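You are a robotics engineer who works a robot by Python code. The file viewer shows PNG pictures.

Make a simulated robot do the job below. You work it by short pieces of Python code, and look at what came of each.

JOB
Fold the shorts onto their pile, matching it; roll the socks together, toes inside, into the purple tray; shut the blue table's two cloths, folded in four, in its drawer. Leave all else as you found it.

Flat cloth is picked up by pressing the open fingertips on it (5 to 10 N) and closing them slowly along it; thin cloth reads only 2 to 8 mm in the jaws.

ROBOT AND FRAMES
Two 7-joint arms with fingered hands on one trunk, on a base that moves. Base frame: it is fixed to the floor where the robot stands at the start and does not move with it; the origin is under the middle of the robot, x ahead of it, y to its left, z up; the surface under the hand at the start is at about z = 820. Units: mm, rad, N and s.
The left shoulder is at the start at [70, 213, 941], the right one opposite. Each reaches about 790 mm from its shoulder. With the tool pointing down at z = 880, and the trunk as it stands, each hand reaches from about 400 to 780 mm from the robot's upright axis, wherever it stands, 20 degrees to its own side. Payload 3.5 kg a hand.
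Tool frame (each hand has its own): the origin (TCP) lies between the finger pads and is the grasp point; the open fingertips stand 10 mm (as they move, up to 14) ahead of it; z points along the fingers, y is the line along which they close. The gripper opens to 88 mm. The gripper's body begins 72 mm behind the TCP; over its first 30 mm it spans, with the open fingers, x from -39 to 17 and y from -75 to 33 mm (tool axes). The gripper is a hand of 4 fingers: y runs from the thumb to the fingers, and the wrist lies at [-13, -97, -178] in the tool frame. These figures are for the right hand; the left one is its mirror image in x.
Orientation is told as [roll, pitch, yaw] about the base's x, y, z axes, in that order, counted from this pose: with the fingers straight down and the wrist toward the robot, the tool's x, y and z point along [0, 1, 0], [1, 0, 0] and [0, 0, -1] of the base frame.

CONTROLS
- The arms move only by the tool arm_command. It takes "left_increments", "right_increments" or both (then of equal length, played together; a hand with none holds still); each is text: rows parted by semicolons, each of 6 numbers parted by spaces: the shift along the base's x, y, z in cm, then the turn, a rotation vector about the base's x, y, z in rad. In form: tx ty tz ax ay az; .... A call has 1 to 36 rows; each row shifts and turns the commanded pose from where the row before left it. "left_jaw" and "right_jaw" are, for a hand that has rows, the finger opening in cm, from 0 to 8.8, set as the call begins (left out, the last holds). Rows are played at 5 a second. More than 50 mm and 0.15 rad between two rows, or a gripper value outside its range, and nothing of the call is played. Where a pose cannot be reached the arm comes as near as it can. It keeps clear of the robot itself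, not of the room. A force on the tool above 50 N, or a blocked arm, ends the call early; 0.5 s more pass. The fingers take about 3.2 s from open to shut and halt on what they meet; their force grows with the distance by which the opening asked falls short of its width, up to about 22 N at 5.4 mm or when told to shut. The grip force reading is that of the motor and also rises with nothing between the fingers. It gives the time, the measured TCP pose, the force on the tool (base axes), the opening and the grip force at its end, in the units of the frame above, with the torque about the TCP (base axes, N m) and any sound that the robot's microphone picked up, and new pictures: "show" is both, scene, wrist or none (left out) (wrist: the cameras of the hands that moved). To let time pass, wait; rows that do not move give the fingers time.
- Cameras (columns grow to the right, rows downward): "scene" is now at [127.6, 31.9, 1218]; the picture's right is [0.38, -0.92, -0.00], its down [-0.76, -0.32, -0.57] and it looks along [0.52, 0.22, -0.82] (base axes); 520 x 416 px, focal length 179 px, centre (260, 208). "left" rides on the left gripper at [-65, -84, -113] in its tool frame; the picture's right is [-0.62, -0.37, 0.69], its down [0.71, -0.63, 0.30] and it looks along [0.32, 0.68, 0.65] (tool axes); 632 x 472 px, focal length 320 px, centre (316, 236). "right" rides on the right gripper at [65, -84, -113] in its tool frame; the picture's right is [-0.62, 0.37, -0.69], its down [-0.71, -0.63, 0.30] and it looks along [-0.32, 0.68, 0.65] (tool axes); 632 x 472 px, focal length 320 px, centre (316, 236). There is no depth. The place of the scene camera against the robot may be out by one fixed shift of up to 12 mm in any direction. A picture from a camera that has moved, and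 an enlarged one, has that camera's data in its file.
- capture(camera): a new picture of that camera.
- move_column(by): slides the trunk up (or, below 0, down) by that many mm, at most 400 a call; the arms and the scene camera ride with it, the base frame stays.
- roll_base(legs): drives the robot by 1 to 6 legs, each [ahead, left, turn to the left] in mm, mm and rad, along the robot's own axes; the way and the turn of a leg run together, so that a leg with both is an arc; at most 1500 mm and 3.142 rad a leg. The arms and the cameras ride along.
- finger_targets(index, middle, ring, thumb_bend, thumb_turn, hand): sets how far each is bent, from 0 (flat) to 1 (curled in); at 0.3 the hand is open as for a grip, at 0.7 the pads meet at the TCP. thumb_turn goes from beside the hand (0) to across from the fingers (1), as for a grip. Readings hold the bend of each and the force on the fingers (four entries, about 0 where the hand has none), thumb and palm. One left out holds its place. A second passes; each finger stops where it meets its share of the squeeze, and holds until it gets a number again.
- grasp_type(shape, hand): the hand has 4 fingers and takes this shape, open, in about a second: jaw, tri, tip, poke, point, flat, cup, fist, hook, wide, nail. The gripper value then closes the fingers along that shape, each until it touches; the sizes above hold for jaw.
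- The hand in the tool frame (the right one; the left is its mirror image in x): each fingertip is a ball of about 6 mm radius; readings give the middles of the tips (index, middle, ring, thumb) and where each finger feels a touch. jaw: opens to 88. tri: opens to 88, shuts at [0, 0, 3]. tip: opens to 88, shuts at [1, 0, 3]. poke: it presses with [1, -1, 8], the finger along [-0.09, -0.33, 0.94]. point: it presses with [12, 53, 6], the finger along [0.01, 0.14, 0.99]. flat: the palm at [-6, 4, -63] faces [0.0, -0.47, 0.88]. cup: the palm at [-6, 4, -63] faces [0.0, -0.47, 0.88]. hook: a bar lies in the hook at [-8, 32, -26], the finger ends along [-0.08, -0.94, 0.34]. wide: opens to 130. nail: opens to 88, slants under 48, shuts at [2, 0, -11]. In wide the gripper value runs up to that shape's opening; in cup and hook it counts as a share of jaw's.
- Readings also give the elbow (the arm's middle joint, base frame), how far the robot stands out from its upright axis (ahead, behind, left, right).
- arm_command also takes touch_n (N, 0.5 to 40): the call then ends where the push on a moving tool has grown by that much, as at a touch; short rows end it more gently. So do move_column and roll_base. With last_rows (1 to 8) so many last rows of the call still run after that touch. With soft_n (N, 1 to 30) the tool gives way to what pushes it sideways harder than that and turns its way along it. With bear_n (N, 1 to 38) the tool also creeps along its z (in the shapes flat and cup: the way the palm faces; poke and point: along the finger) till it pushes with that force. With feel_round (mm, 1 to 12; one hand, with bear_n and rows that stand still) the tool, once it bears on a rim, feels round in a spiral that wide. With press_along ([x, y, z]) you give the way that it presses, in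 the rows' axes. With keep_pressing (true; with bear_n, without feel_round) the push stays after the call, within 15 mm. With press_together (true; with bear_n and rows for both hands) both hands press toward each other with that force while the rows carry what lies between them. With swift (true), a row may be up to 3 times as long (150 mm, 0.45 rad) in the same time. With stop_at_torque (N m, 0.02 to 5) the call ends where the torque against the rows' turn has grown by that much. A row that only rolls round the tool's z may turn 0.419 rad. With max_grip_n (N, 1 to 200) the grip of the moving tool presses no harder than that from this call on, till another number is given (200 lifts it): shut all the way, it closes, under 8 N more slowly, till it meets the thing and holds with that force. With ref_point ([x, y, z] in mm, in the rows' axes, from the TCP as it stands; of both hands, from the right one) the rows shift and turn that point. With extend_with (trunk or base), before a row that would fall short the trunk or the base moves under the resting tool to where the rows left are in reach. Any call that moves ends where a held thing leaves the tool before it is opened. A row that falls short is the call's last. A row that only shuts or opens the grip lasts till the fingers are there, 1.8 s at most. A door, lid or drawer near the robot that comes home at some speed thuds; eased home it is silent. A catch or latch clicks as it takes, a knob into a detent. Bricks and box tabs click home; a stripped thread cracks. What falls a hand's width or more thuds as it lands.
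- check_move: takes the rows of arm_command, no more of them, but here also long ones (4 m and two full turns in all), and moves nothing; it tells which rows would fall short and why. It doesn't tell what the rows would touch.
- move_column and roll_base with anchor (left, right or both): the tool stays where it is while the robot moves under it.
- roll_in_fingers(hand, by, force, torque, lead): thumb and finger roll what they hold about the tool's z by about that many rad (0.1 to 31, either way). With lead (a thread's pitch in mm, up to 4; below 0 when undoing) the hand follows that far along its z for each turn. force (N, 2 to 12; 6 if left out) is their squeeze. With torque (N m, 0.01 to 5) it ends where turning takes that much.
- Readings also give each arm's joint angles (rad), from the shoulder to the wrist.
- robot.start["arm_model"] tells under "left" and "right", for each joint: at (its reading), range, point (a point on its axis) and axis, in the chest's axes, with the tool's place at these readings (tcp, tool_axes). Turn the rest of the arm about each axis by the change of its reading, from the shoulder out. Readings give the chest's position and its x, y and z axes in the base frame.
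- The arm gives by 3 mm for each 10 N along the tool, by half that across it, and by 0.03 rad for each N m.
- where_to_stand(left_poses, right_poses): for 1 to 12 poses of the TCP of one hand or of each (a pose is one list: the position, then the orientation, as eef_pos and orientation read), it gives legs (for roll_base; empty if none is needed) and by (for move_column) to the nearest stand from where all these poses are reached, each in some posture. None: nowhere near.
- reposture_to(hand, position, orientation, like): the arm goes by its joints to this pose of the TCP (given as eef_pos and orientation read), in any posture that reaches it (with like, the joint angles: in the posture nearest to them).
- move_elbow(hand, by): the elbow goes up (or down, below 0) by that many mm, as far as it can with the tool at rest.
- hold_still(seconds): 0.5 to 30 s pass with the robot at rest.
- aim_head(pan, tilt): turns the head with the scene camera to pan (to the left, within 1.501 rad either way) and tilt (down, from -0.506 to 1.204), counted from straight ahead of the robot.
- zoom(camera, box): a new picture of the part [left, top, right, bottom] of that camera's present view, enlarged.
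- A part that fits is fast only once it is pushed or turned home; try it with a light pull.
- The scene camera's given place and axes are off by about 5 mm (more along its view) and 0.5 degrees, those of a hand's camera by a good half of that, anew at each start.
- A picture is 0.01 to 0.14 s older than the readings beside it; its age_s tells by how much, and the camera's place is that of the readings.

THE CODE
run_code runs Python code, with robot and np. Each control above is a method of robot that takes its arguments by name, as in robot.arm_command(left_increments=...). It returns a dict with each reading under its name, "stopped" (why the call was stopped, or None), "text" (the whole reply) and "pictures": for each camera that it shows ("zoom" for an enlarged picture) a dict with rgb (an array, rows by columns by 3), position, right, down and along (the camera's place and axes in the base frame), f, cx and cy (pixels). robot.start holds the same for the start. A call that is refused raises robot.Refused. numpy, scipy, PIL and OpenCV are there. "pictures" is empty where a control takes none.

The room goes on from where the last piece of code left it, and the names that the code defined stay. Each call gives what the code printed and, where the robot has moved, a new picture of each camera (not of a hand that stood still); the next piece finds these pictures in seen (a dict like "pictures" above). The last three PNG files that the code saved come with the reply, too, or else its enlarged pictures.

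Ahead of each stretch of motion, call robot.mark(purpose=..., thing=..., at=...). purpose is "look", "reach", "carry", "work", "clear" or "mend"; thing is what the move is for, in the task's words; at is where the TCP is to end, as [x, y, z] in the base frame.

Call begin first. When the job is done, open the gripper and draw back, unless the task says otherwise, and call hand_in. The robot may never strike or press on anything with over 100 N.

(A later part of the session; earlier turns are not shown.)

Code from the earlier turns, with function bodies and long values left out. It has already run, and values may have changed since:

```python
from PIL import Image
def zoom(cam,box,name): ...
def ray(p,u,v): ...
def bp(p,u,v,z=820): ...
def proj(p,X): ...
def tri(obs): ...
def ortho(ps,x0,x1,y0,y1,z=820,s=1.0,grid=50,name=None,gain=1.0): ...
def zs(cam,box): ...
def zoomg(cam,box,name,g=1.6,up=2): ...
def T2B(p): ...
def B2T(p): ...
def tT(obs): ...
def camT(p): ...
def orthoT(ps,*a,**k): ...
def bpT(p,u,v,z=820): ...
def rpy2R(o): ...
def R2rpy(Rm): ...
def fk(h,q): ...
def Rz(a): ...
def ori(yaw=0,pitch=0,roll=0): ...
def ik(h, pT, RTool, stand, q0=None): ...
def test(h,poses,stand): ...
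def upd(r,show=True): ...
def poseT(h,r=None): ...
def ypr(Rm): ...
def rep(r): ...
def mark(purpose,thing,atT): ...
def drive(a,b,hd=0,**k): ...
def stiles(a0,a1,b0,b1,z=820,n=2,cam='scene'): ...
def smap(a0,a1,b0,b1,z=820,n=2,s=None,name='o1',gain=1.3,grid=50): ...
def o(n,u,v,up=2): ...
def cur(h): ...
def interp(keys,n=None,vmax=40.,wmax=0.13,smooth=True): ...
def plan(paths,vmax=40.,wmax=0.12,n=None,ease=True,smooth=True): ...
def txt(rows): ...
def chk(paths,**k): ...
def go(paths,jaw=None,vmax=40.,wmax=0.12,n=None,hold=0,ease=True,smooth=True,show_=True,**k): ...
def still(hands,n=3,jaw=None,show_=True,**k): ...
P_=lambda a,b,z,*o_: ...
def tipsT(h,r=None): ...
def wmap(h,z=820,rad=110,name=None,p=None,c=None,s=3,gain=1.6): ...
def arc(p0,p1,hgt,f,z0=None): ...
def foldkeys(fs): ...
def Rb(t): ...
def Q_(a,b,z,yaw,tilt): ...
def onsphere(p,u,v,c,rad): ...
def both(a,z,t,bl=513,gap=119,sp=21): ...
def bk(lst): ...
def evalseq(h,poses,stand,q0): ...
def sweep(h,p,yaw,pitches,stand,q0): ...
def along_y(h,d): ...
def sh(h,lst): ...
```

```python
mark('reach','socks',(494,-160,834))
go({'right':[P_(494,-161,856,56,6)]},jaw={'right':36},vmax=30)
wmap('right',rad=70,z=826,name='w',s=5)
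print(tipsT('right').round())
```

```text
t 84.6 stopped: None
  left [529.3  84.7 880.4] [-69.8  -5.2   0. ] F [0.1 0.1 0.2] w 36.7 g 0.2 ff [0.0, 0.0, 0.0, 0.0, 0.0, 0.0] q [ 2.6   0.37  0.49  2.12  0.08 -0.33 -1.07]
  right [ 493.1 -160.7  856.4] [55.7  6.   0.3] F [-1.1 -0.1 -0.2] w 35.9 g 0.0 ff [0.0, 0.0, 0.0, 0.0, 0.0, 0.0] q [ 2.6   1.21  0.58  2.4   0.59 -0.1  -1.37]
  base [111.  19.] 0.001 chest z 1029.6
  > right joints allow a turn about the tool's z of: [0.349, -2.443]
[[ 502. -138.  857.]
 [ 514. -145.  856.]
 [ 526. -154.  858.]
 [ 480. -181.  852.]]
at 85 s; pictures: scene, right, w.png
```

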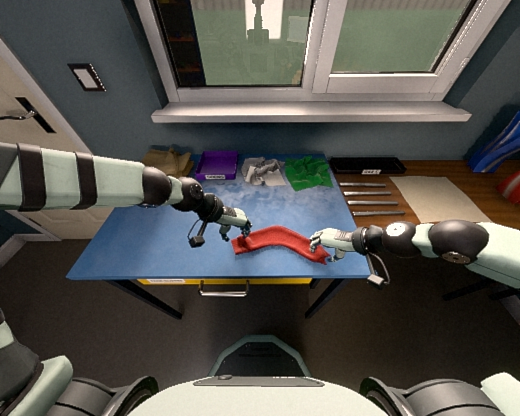

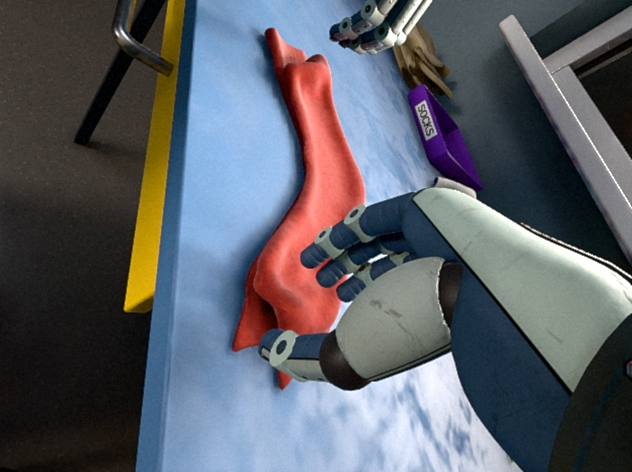

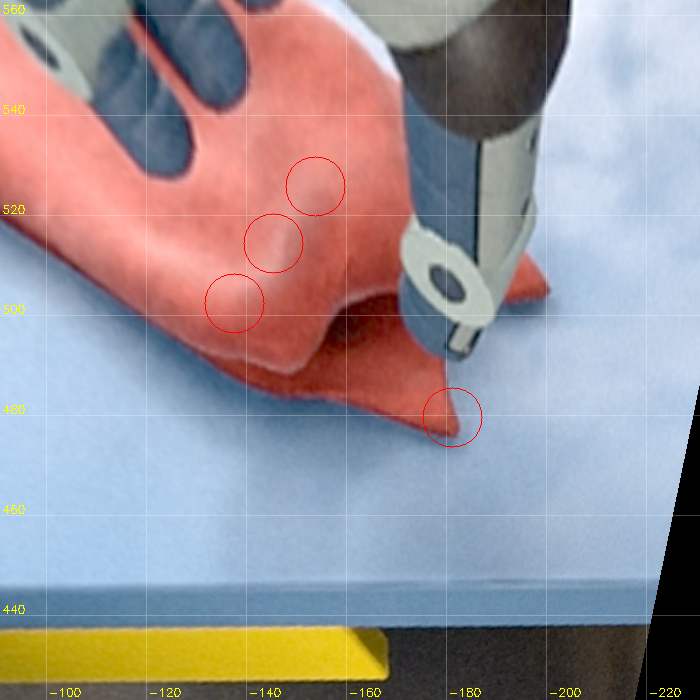

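```python
go({'right':[P_(506,-160,837,56,3)]},jaw={'right':42},vmax=12,show_=False)
still(['right'],n=6,bear_n=6)
go({'right':[along_y('right',14)]},n=8,ease=False,hold=2,jaw={'right':0},bear_n=6,max_grip_n=14)
zoomg('right',[190,170,410,400],'r2',g=1.4,up=1.6)
T2=smap(430,700,-250,130,z=826,n=2)
```

```text
t 87.2 stopped: None
  left [529.5  85.3 880.1] [-69.8  -5.1  -0.1] F [0.1 0.2 0.1] w 36.7 g 0.0 ff [0.1, 0.0, 0.0, 0.0, 0.0, 0.0] q [ 2.59  0.37  0.49  2.12  0.08 -0.33 -1.07]
  right [ 507.4 -159.2  833.7] [56.3  3.3 -0.5] F [-1.3 -0.1  6. ] w 41.9 g 0.0 ff [0.0, 0.0, 0.0, 0.0, 0.9, 0.0] q [ 2.49  1.11  0.58  2.34  0.52 -0.07 -1.4 ]
  base [111.  19.] 0.001 chest z 1029.3
  > right joints allow a turn about the tool's z of: [0.524, -2.443]
t 89.7 stopped: None
  left [529.5  85.6 880.1] [-69.8  -5.1  -0.1] F [ 0.4 -0.1  0.2] w 36.7 g 0.1 ff [0.0, 0.0, 0.0, 0.0, 0.1, 0.0] q [ 2.59  0.37  0.49  2.12  0.08 -0.33 -1.07]
  right [ 515.  -147.4  835.2] [56.3  3.3 -0.5] F [-1.2  0.8  6.6] w 0.0 g 14.3 ff [0.1, 0.1, 0.1, 0.1, 0.0, 0.0] q [ 2.45  1.04  0.61  2.32  0.49 -0.05 -1.36]
  base [111.  19.] 0.001 chest z 1029.3
  > right joints allow a turn about the tool's z of: [0.698, -2.443]
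at 90 s; pictures: scene, right, r2.png, o1.png
```

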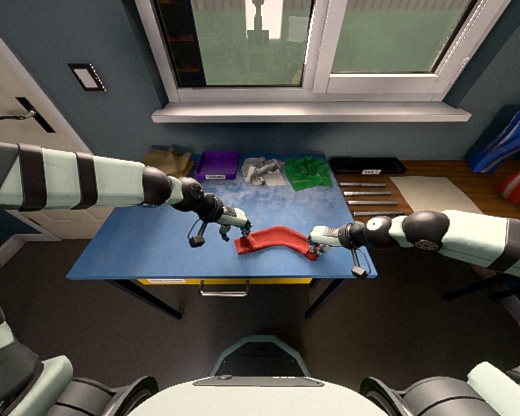

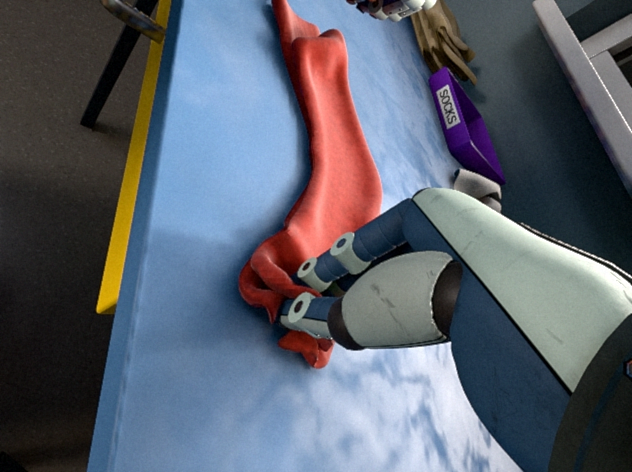

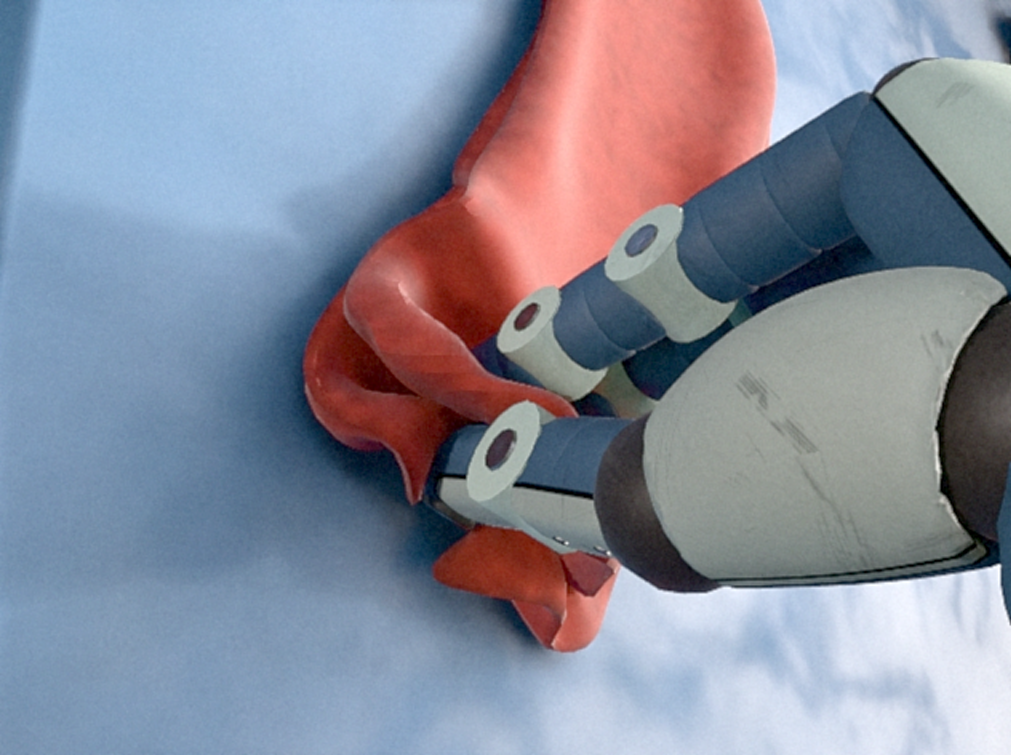

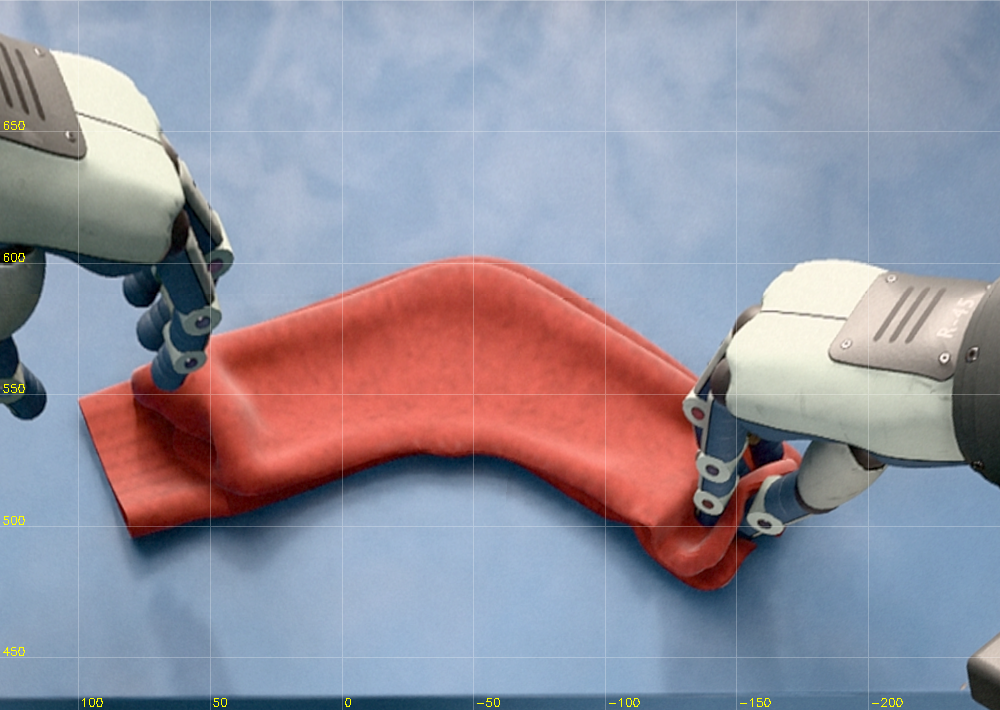

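```python
mark('mend','socks',(518,118,842))
go({'left':[P_(539,44,862,-74,-12),P_(539,42,842,-74,-15),P_(532,70,841,-74,-15),P_(519,118,841,-74,-15),P_(530,170,885,-65,0)]},vmax=14)
T2=smap(430,700,-250,160,z=826,n=2)
zoomg('left',[200,130,440,370],'l4',g=1.7,up=1.6)
```

```text
t 94.6 stopped: None
  left [531.2 169.7 884.8] [-64.9  -0.    0.2] F [0.1 0.2 0.2] w 36.1 g 0.1 ff [0.0, 0.0, 0.0, 0.0, 0.0, 0.0] q [ 2.73  0.6   0.22  2.19  0.03 -0.36 -1.25]
  right [ 514.9 -147.3  835.4] [56.3  3.1 -0.4] F [-1.2 -0.4  6. ] w 0.0 g 13.7 ff [0.0, 0.0, 0.0, 0.0, 0.0, 0.0] q [ 2.45  1.04  0.61  2.32  0.49 -0.06 -1.36]
  base [111.  19.] 0.001 chest z 1029.3
  > left joints allow a turn about the tool's z of: [2.269, -2.793]
at 97 s; pictures: scene, left, o1.png, l4.png
```

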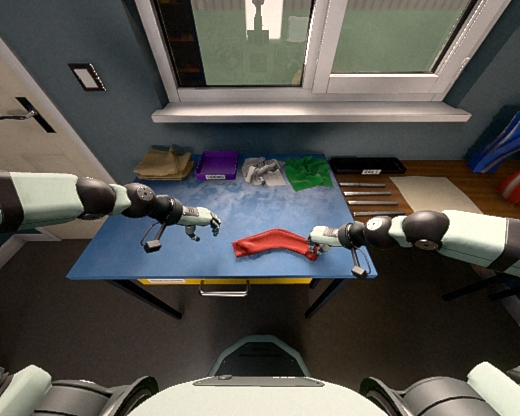

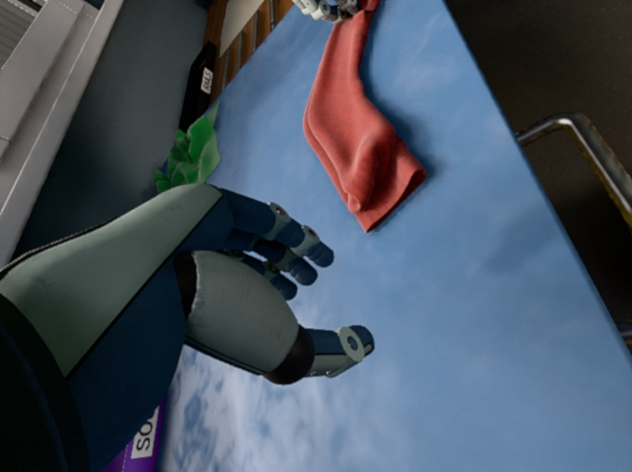

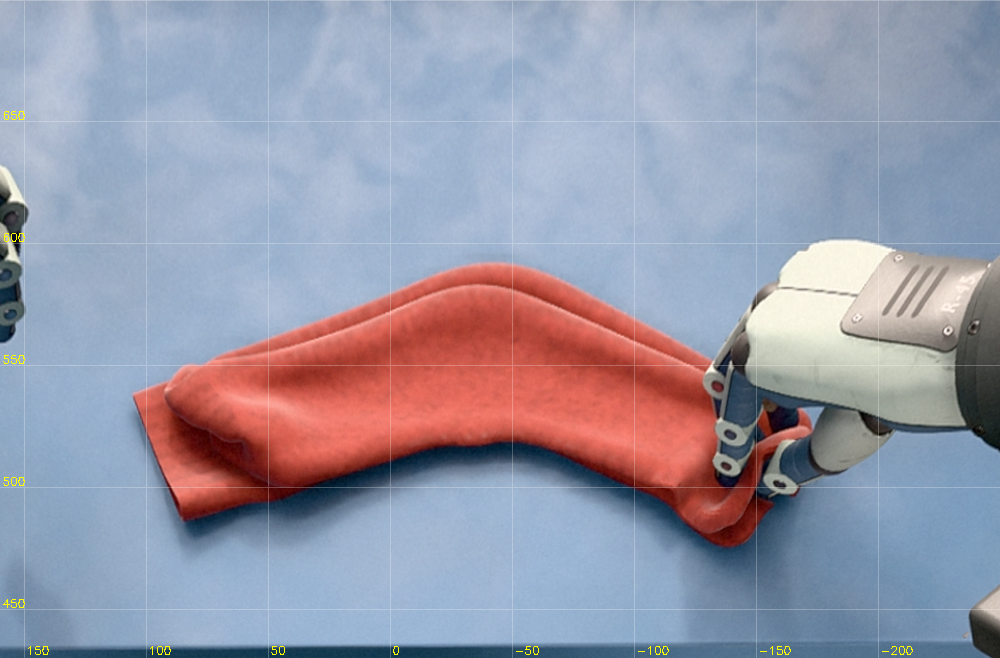

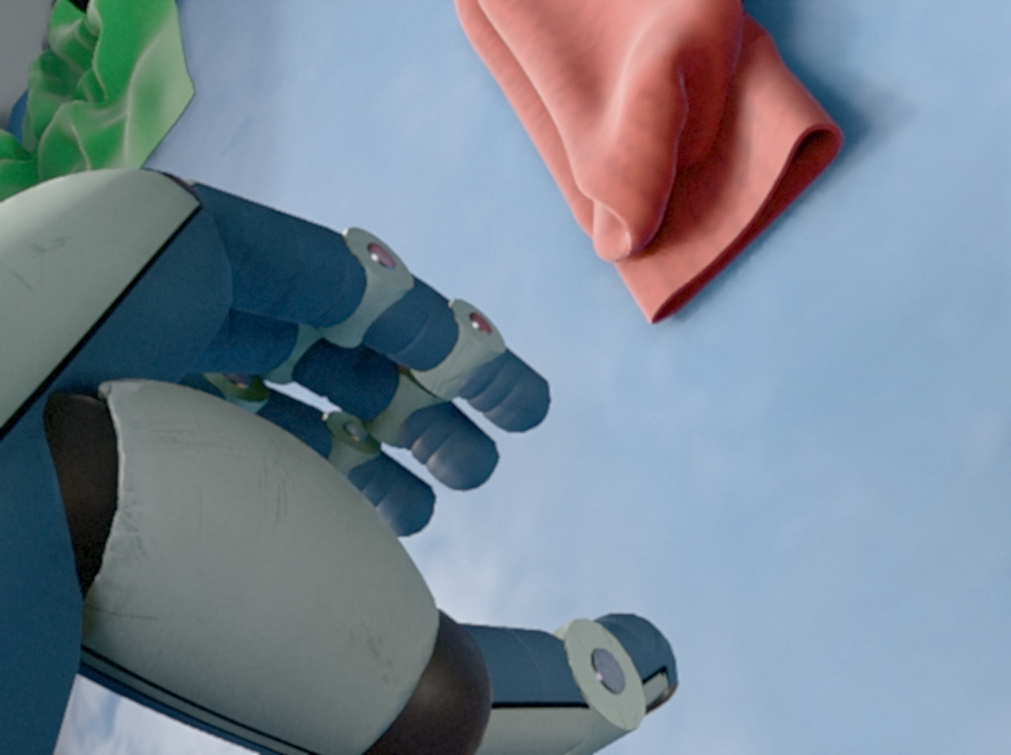

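```python
k={'right':[P_(518,-143,858,58,-15),P_(529,-123,868,60,-40),P_(541,-102,855,62,-55)]}
r=chk(k,vmax=15)
mark('work','socks',(541,-102,855))
if 'every row' in r['text']:
    go(k,vmax=15)
    zoomg('scene',[255,210,345,282],'z11',g=1.3)
```

```text
10 rows: every row is in reach
right fingertips at the last pose, as now bent (base frame): [[545.0, -26.0, 845.0], [557.0, -30.0, 848.0], [571.0, -35.0, 853.0], [547.0, -34.0, 856.0]]
t 101.7 stopped: None
  left [531.4 170.8 883.8] [-64.9   0.1   0.2] F [-0.2  0.1  0.5] w 36.1 g 0.1 ff [0.1, 0.0, 0.2, 0.1, 0.0, 0.0] q [ 2.74  0.6   0.22  2.19  0.03 -0.35 -1.25]
  right [ 541.2 -102.3  851.7] [ 61.8 -55.   -0.2] F [-0.4 -0.2  0.4] w 0.0 g 14.4 ff [0.0, 0.0, 0.1, 0.0, 0.0, 0.0] q [ 2.3  -0.13  0.64  1.56  0.93 -0.88 -1.22]
  base [111.  19.] 0.001 chest z 1029.5
  > right joints allow a turn about the tool's z of: [0.698, -1.396]
at 102 s; pictures: scene, right, z11.png
```

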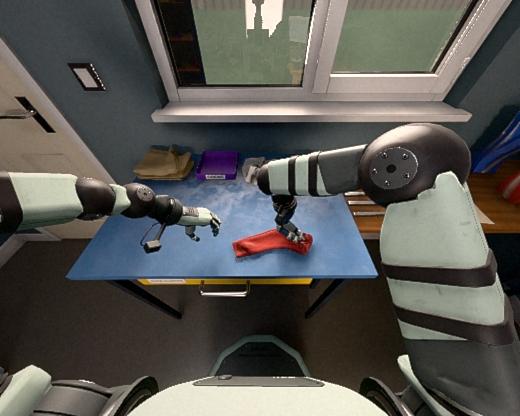

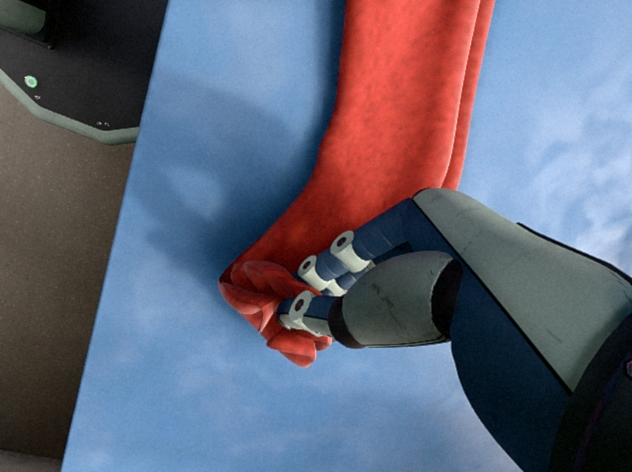

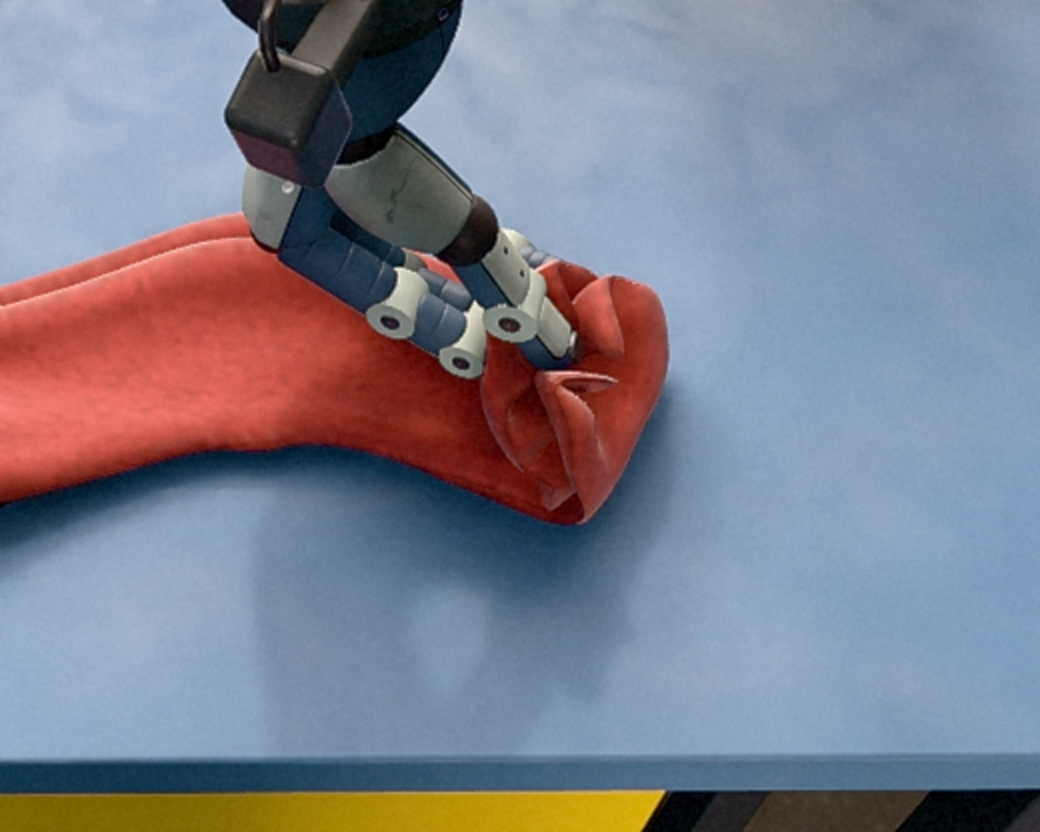

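```python
go({'right':[P_(546,-93,848,62,-55)]},n=2,show_=False)
go({'right':[P_(550,-86,853,62,-55)]},n=5,ease=False,jaw={'right':20},show_=False)
go({'right':[P_(560,-67,866,62,-52),P_(556,-80,890,62,-30)]},vmax=15)
zoomg('scene',[255,210,345,282],'z11',g=1.3)
zoomg('right',[170,170,400,420],'r2',g=1.4,up=1.6)
```

```text
t 106.4 stopped: None
  left [531.4 170.4 883.9] [-64.9   0.1   0.2] F [0.  0.2 0.2] w 36.1 g 0.1 ff [0.1, 0.0, 0.0, 0.0, 0.0, 0.0] q [ 2.74  0.6   0.22  2.19  0.03 -0.35 -1.25]
  right [556.5 -80.8 889.4] [ 62.3 -30.1   0.2] F [-0.3 -0.4  0.1] w 20.2 g 0.1 ff [0.0, 0.0, 0.0, 0.0, 0.1, 0.0] q [ 2.4   0.25  0.83  1.77  0.8  -0.64 -1.14]
  base [111.  19.] 0.001 chest z 1029.9
  > right joints allow a turn about the tool's z of: [1.396, -1.92]
at 106 s; pictures: scene, right, z11.png, r2.png
```

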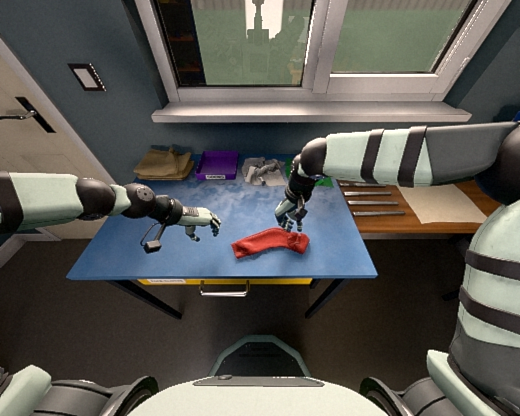

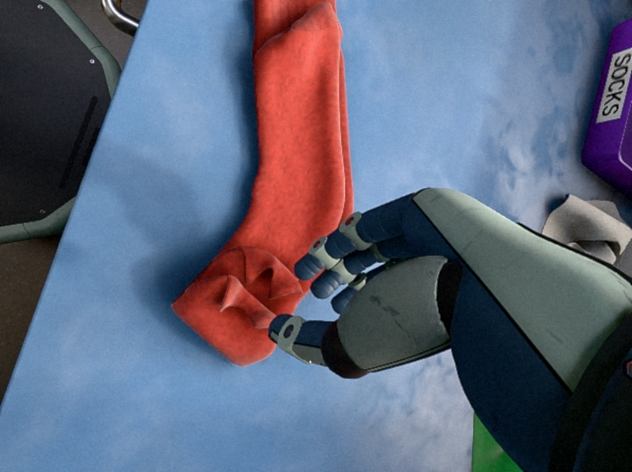

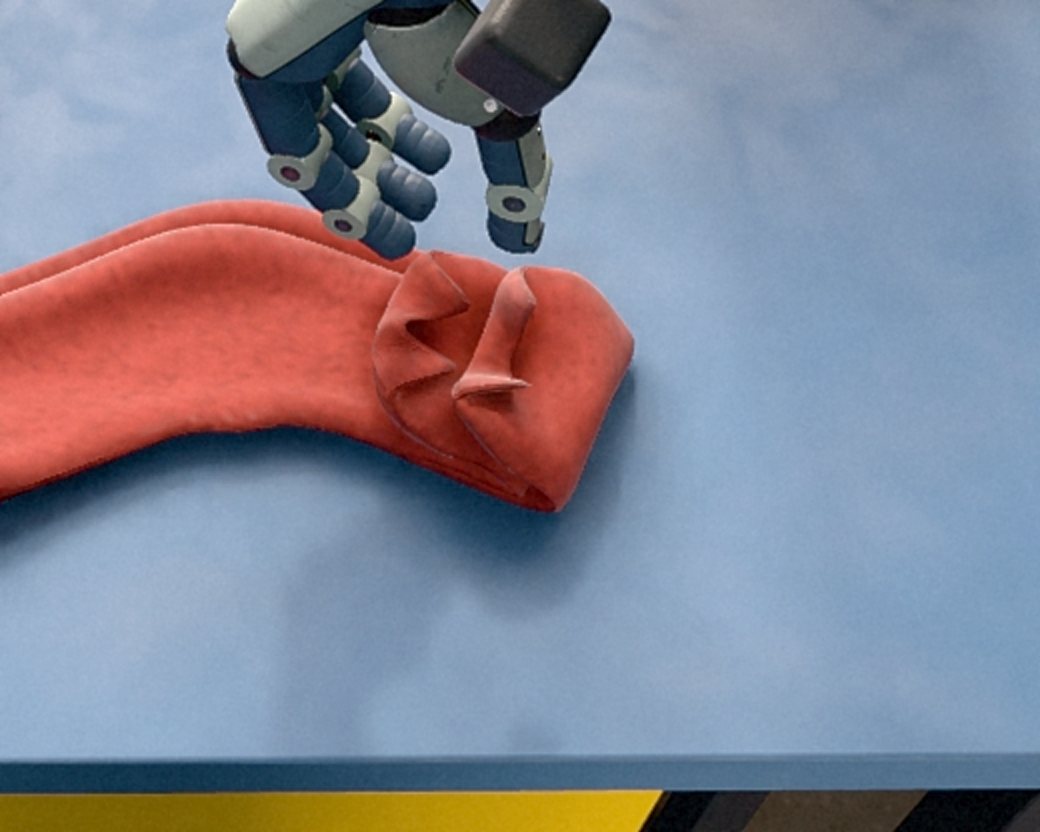

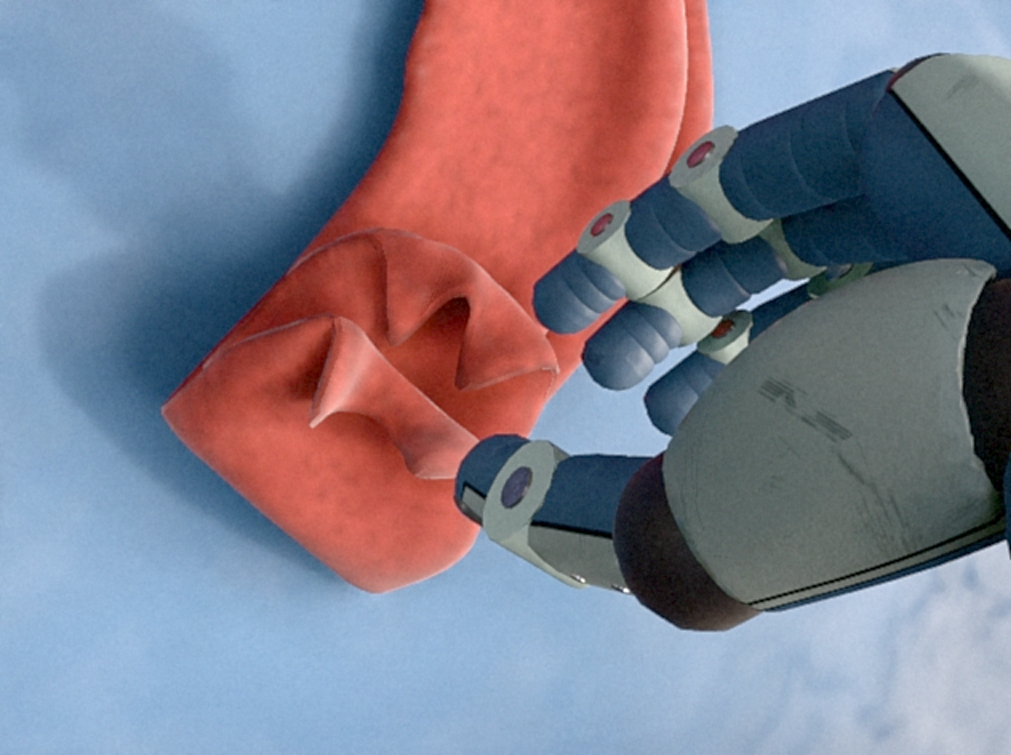

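```python
im=wmap('right',rad=130,z=832,c=(540,-30,0),s=3.4,gain=1.3); Image.fromarray(im).save('w.png')
T2=smap(430,700,-200,130,z=826,n=2)
```

```text
at 106 s; pictures: w.png, o1.png
```

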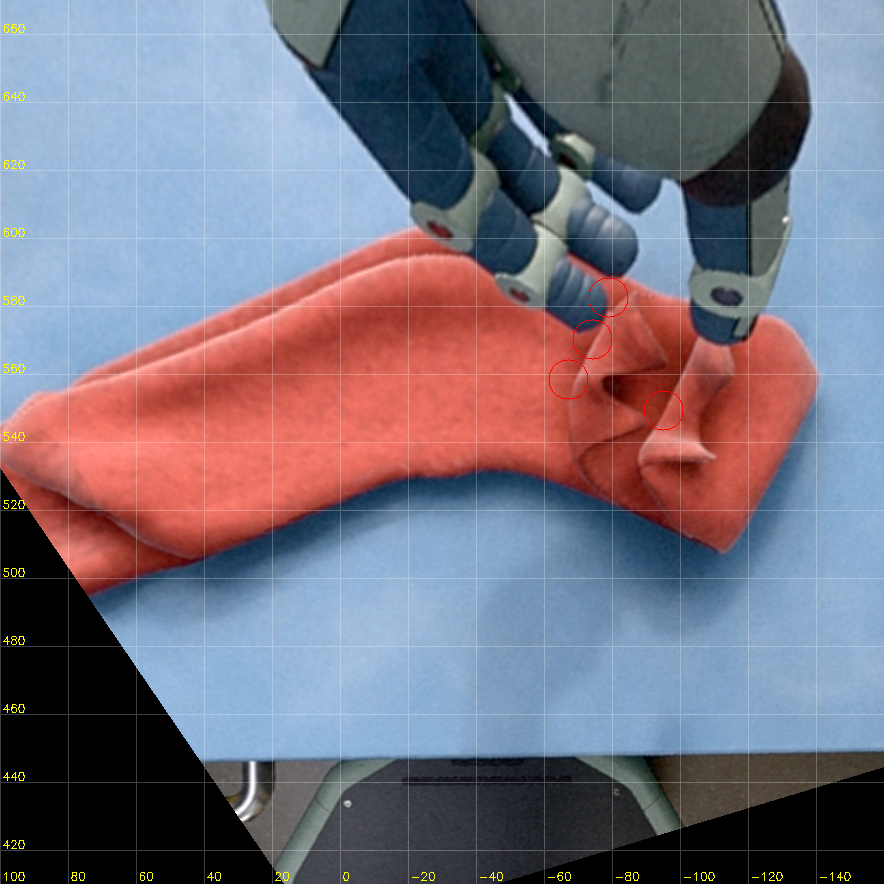

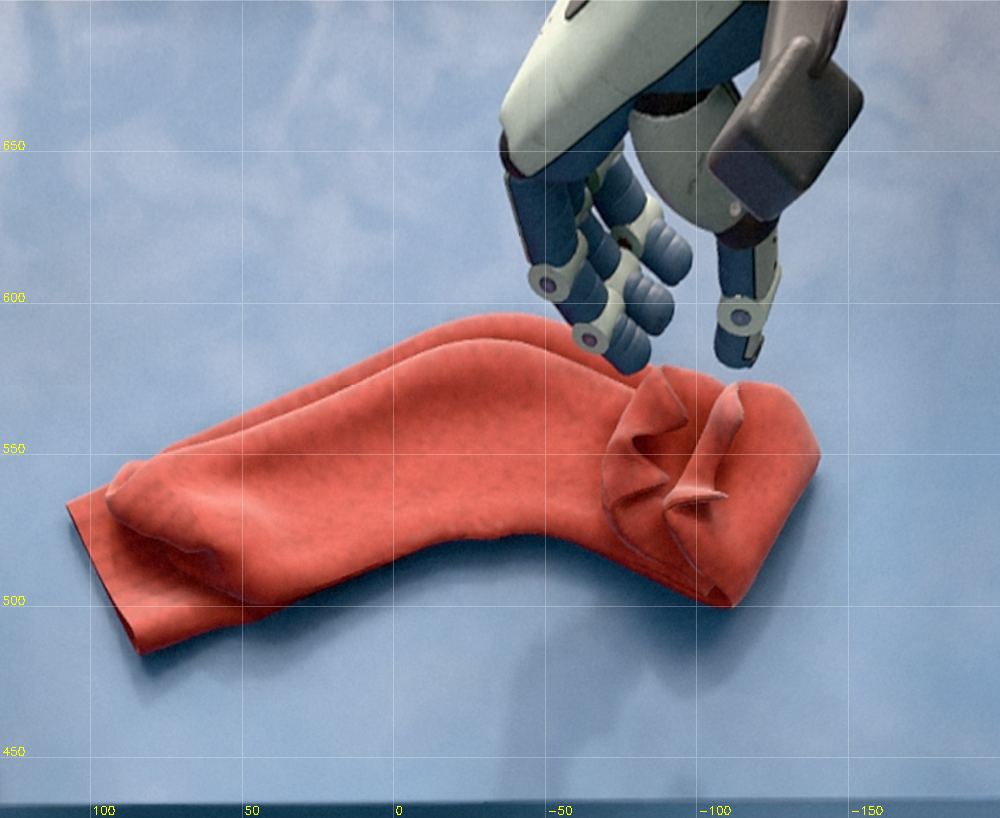

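```python
def ydir(yaw): return np.array([np.cos(np.radians(yaw)),np.sin(np.radians(yaw)),0])
def PV(p,z,yaw,pitch): return P_(p[0],p[1],z,yaw,pitch)
yw=63; N=np.array([533,-125,0.]); y=ydir(yw)
F=N+31*y
mark('reach','socks',(*(F-21*y)[:2],838))
go({'right':[PV(F-18*y,880,yw,0),PV(F-21*y,858,yw,13),PV(F-21*y,840,yw,14)]},jaw={'right':31},vmax=18)
zoomg('right',[190,190,400,420],'r2',g=1.4,up=1.4)
zoomg('scene',[270,215,340,271],'z11',g=1.3,up=1.6)
print(tipsT('right').round())
```

```text
t 108.7 stopped: None
  left [531.1 169.7 884.5] [-64.9  -0.    0.2] F [-0.1  0.1  0.2] w 36.1 g 0.1 ff [0.1, 0.0, 0.0, 0.0, 0.0, 0.0] q [ 2.74  0.6   0.22  2.19  0.03 -0.36 -1.25]
  right [ 537.2 -116.2  839.8] [62.7 14.   0.3] F [-0.8  0.3  0. ] w 29.2 g 0.1 ff [0.0, 0.1, 0.1, 0.0, 0.0, 0.1] q [ 2.27  1.08  0.7   2.23  0.31 -0.12 -1.53]
  base [111.  19.] 0.001 chest z 1028.3
  > right joints allow a turn about the tool's z of: [4.712, -2.443]
[[ 542.  -95.  842.]
 [ 554. -102.  842.]
 [ 567. -108.  845.]
 [ 528. -134.  833.]]
at 109 s; pictures: scene, right, r2.png, z11.png
```

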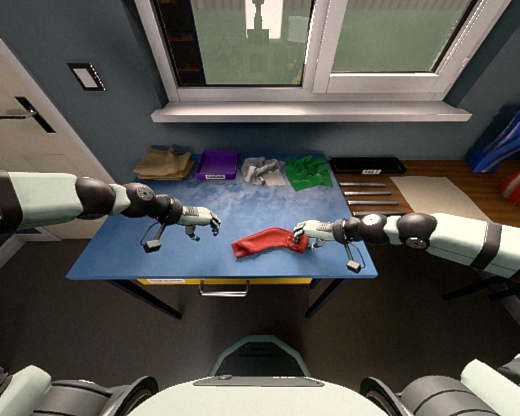

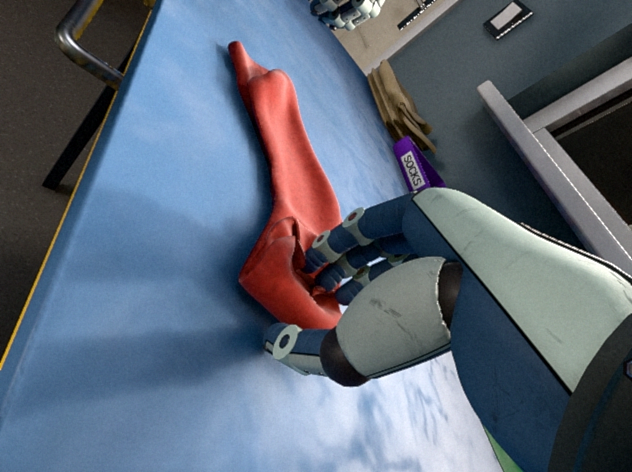

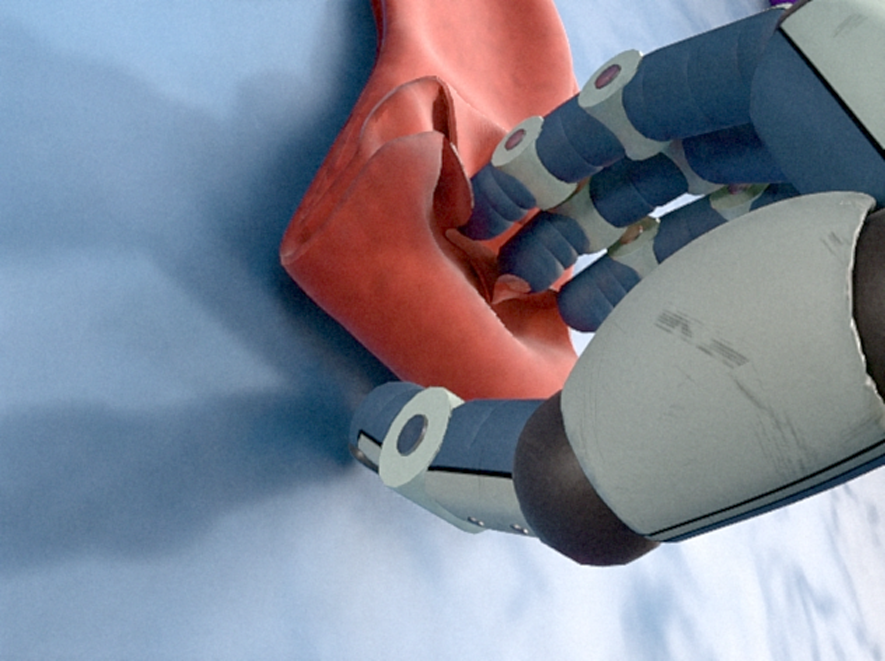

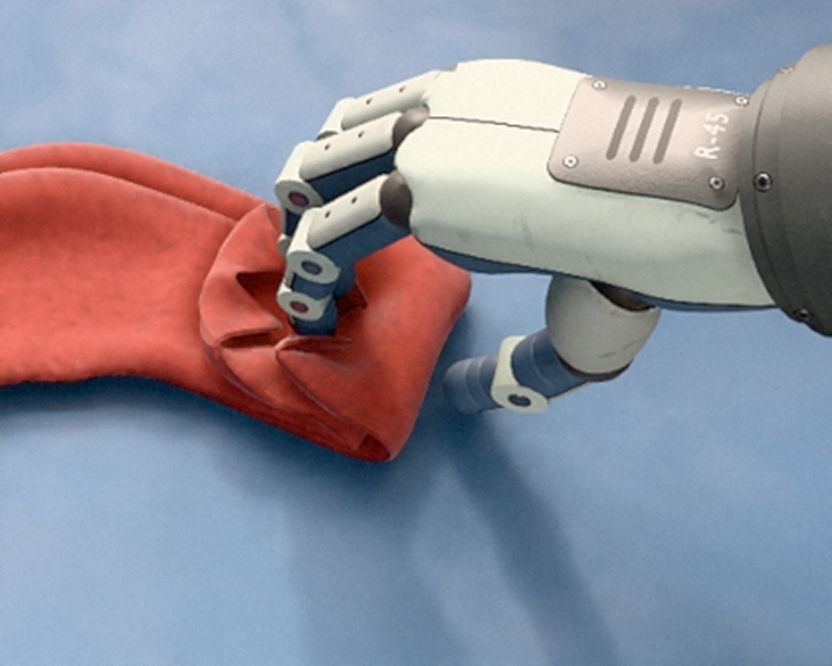

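```python
mark('work','socks',(560,-125,850))
go({'right':[PV(F-21*y,835.5,yw,14)]},n=1,show_=False)
go({'right':[PV(F-6*y,835.5,yw,36)]},n=6,ease=False,hold=2,jaw={'right':0},max_grip_n=10)
zoomg('right',[190,190,400,420],'r2',g=1.4,up=1.4)
zoomg('scene',[270,215,340,271],'z11',g=1.3,up=1.6)
```

```text
t 111.4 stopped: None
  left [530.7 169.6 884.5] [-64.9  -0.    0.2] F [0.  0.1 0.2] w 36.1 g 0.0 ff [0.0, 0.1, 0.0, 0.0, 0.0, 0.0] q [ 2.74  0.6   0.22  2.19  0.03 -0.36 -1.25]
  right [ 544.3 -102.8  838.1] [63.3 36.1 -0.1] F [-3.1 -1.6  8.6] w 3.2 g 9.9 ff [0.0, 0.0, 0.0, 0.0, 5.7, 0.0] q [ 2.    1.23  0.67  2.2  -0.15 -0.17 -1.8 ]
  base [111.  19.] 0.001 chest z 1028.4
  > right joints allow a turn about the tool's z of: [1.047, -2.269]
at 111 s; pictures: scene, right, r2.png, z11.png
```

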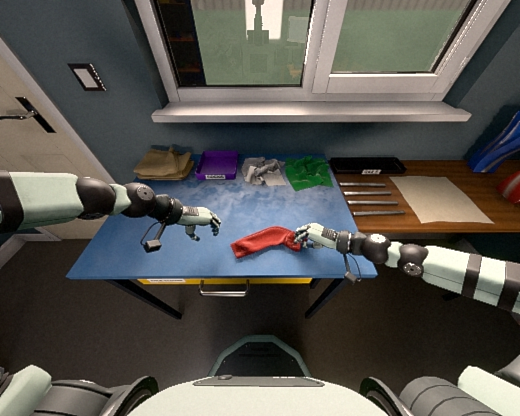

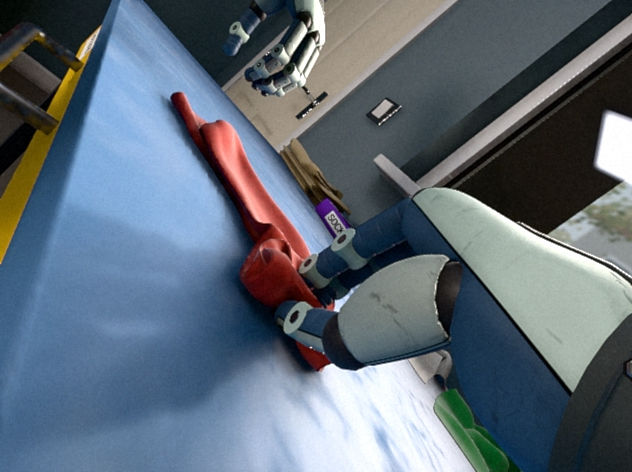

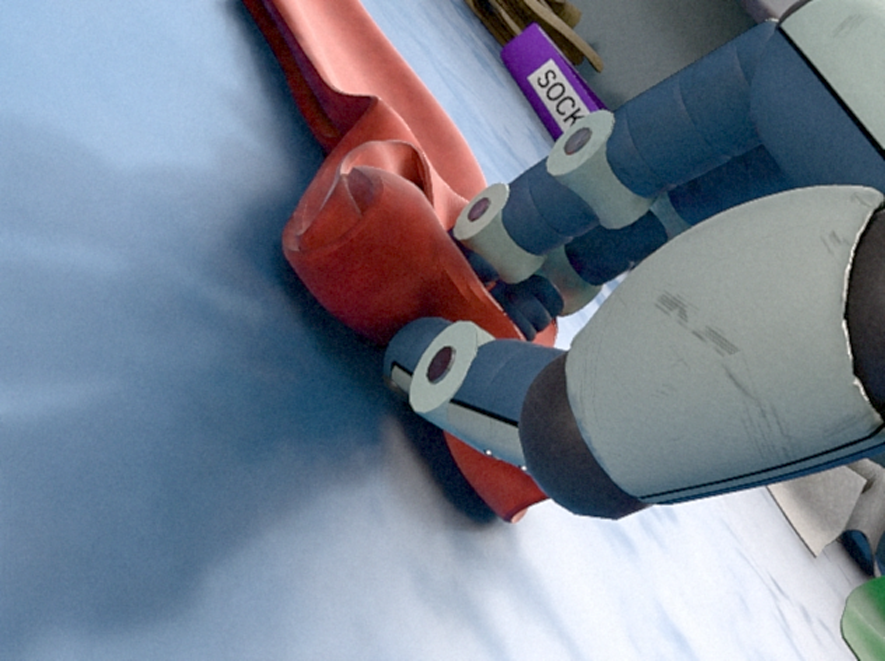

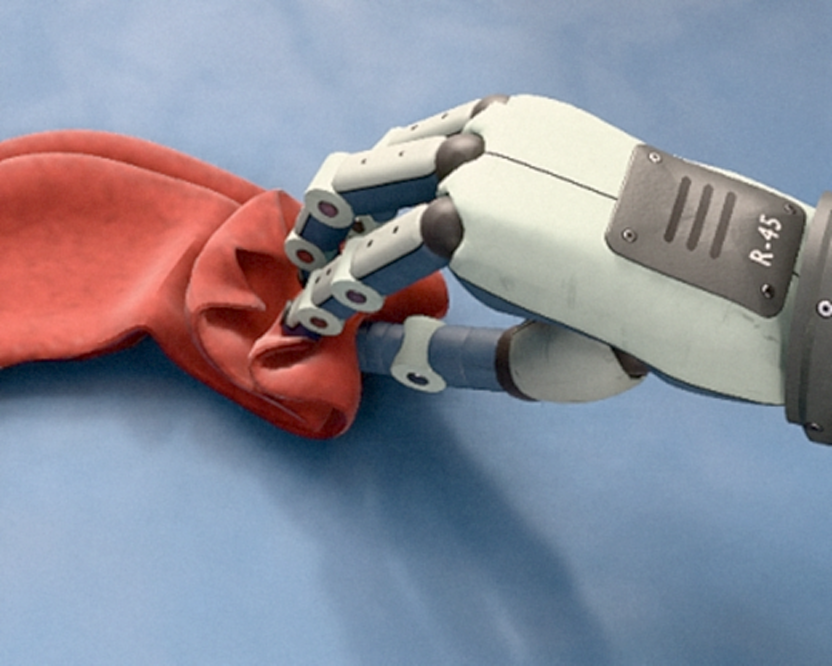

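```python
yw=68; y=ydir(yw); C=np.array([548,-160,0.])
k={'right':[PV(np.array([546,-110]),845,64,34),PV(C,848,yw,25),PV(C+6*y,860,yw,-10),PV(C+22*y,864,yw,-42),PV(C+36*y,854,yw,-62)]}
r=chk(k,vmax=15)
if 'every row' in r['text']:
    go(k,vmax=15)
    zoomg('right',[170,170,400,420],'r2',g=1.4,up=1.4)
    zoomg('scene',[260,205,350,277],'z11',g=1.3,up=1.6)
```

```text
19 rows: every row is in reach
right fingertips at the last pose, as now bent (base frame): [[569.0, -45.0, 842.0], [583.0, -49.0, 842.0], [596.0, -52.0, 850.0], [571.0, -52.0, 857.0]]
t 115.7 stopped: None
  left [531.2 170.3 884.1] [-65.    0.1   0.2] F [-0.1  0.1  0.3] w 36.1 g 0.2 ff [0.1, 0.0, 0.1, 0.0, 0.1, 0.0] q [ 2.74  0.6   0.22  2.19  0.04 -0.36 -1.25]
  right [ 561.5 -124.5  849.6] [ 67.  -62.   -0.6] F [-0.5 -0.3  0.3] w 0.0 g 10.0 ff [0.0, 0.1, 0.0, 0.1, 0.0, 0.0] q [ 2.23 -0.23  0.54  1.4   1.06 -0.94 -1.47]
  base [111.  19.] 0.001 chest z 1028.3
  > right joints allow a turn about the tool's z of: [0.873, -0.349]
at 116 s; pictures: scene, right, r2.png, z11.png
```

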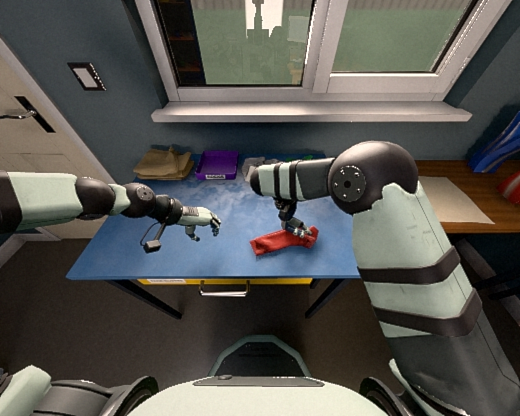

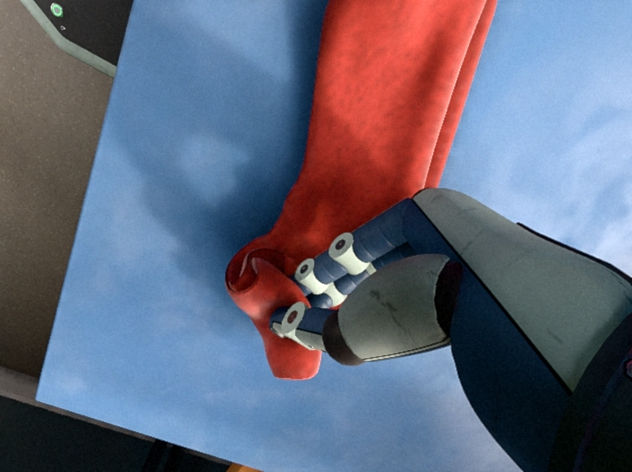

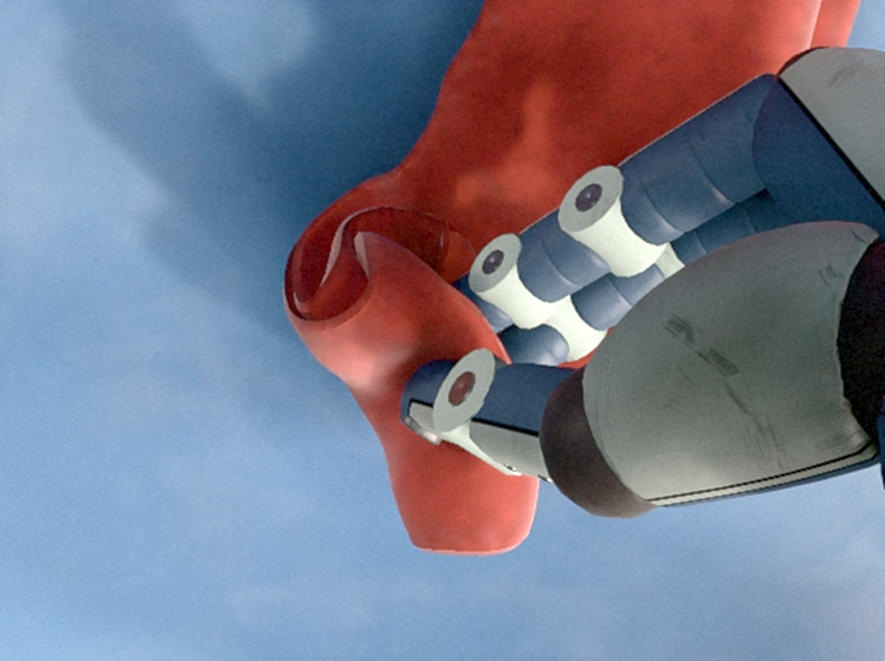

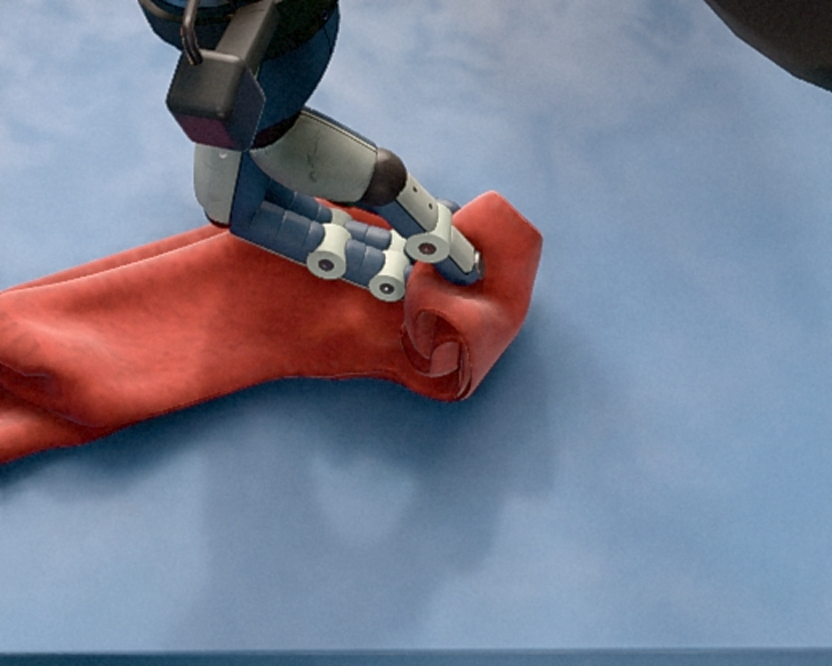

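```python
def fromthumb(T,w,yaw,p):
    Rm=ori(yaw,p); return (np.array(T,float)+Rm[:,1]*(w/2+7)-Rm[:,2]*3,Rm)
def release_roll(yw,adv=18,w1=14,w2=40,dz=-2,up=28,back=-15):
    y=ydir(yw); T=tipsT('right')[3]; p0=ypr(poseT('right')[1])[1]
    go({'right':[fromthumb(T+y*adv*.35+[0,0,1],w1,yw,p0+24)]},n=4,ease=False,jaw={'right':w1},show_=False)
    go({'right':[fromthumb(T+y*adv+[0,0,dz],w2,yw,-14)]},n=6,ease=False,jaw={'right':w2},show_=False)
    go({'right':[fromthumb(T+y*(adv+back)+[0,0,up],w2,yw,-3)]},vmax=15)
release_roll(70)
zoomg('right',[170,170,400,420],'r2',g=1.4,up=1.4)
zoomg('scene',[260,205,350,277],'z11',g=1.3,up=1.6)
im=wmap('right',rad=110,z=838,c=(550,-70,0),s=3.6,gain=1.3); Image.fromarray(im).save('w.png')
```

```text
t 119.8 stopped: None
  left [531.6 170.2 884.1] [-64.9   0.1   0.2] F [ 0.3 -0.   0.2] w 36.1 g 0.1 ff [0.1, 0.0, 0.0, 0.0, 0.0, 0.0] q [ 2.74  0.6   0.22  2.19  0.03 -0.35 -1.25]
  right [ 566.5 -104.9  889.5] [70.  -3.1 -0.2] F [-0.6 -0.  -0.4] w 39.3 g 0.1 ff [0.0, 0.0, 0.1, 0.0, 0.0, 0.0] q [ 2.35  0.75  0.86  1.98  0.58 -0.42 -1.4 ]
  base [111.  19.] 0.001 chest z 1029.7
  > right joints allow a turn about the tool's z of: [2.793, -2.269]
at 120 s; pictures: scene, right, r2.png, z11.png, w.png
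```

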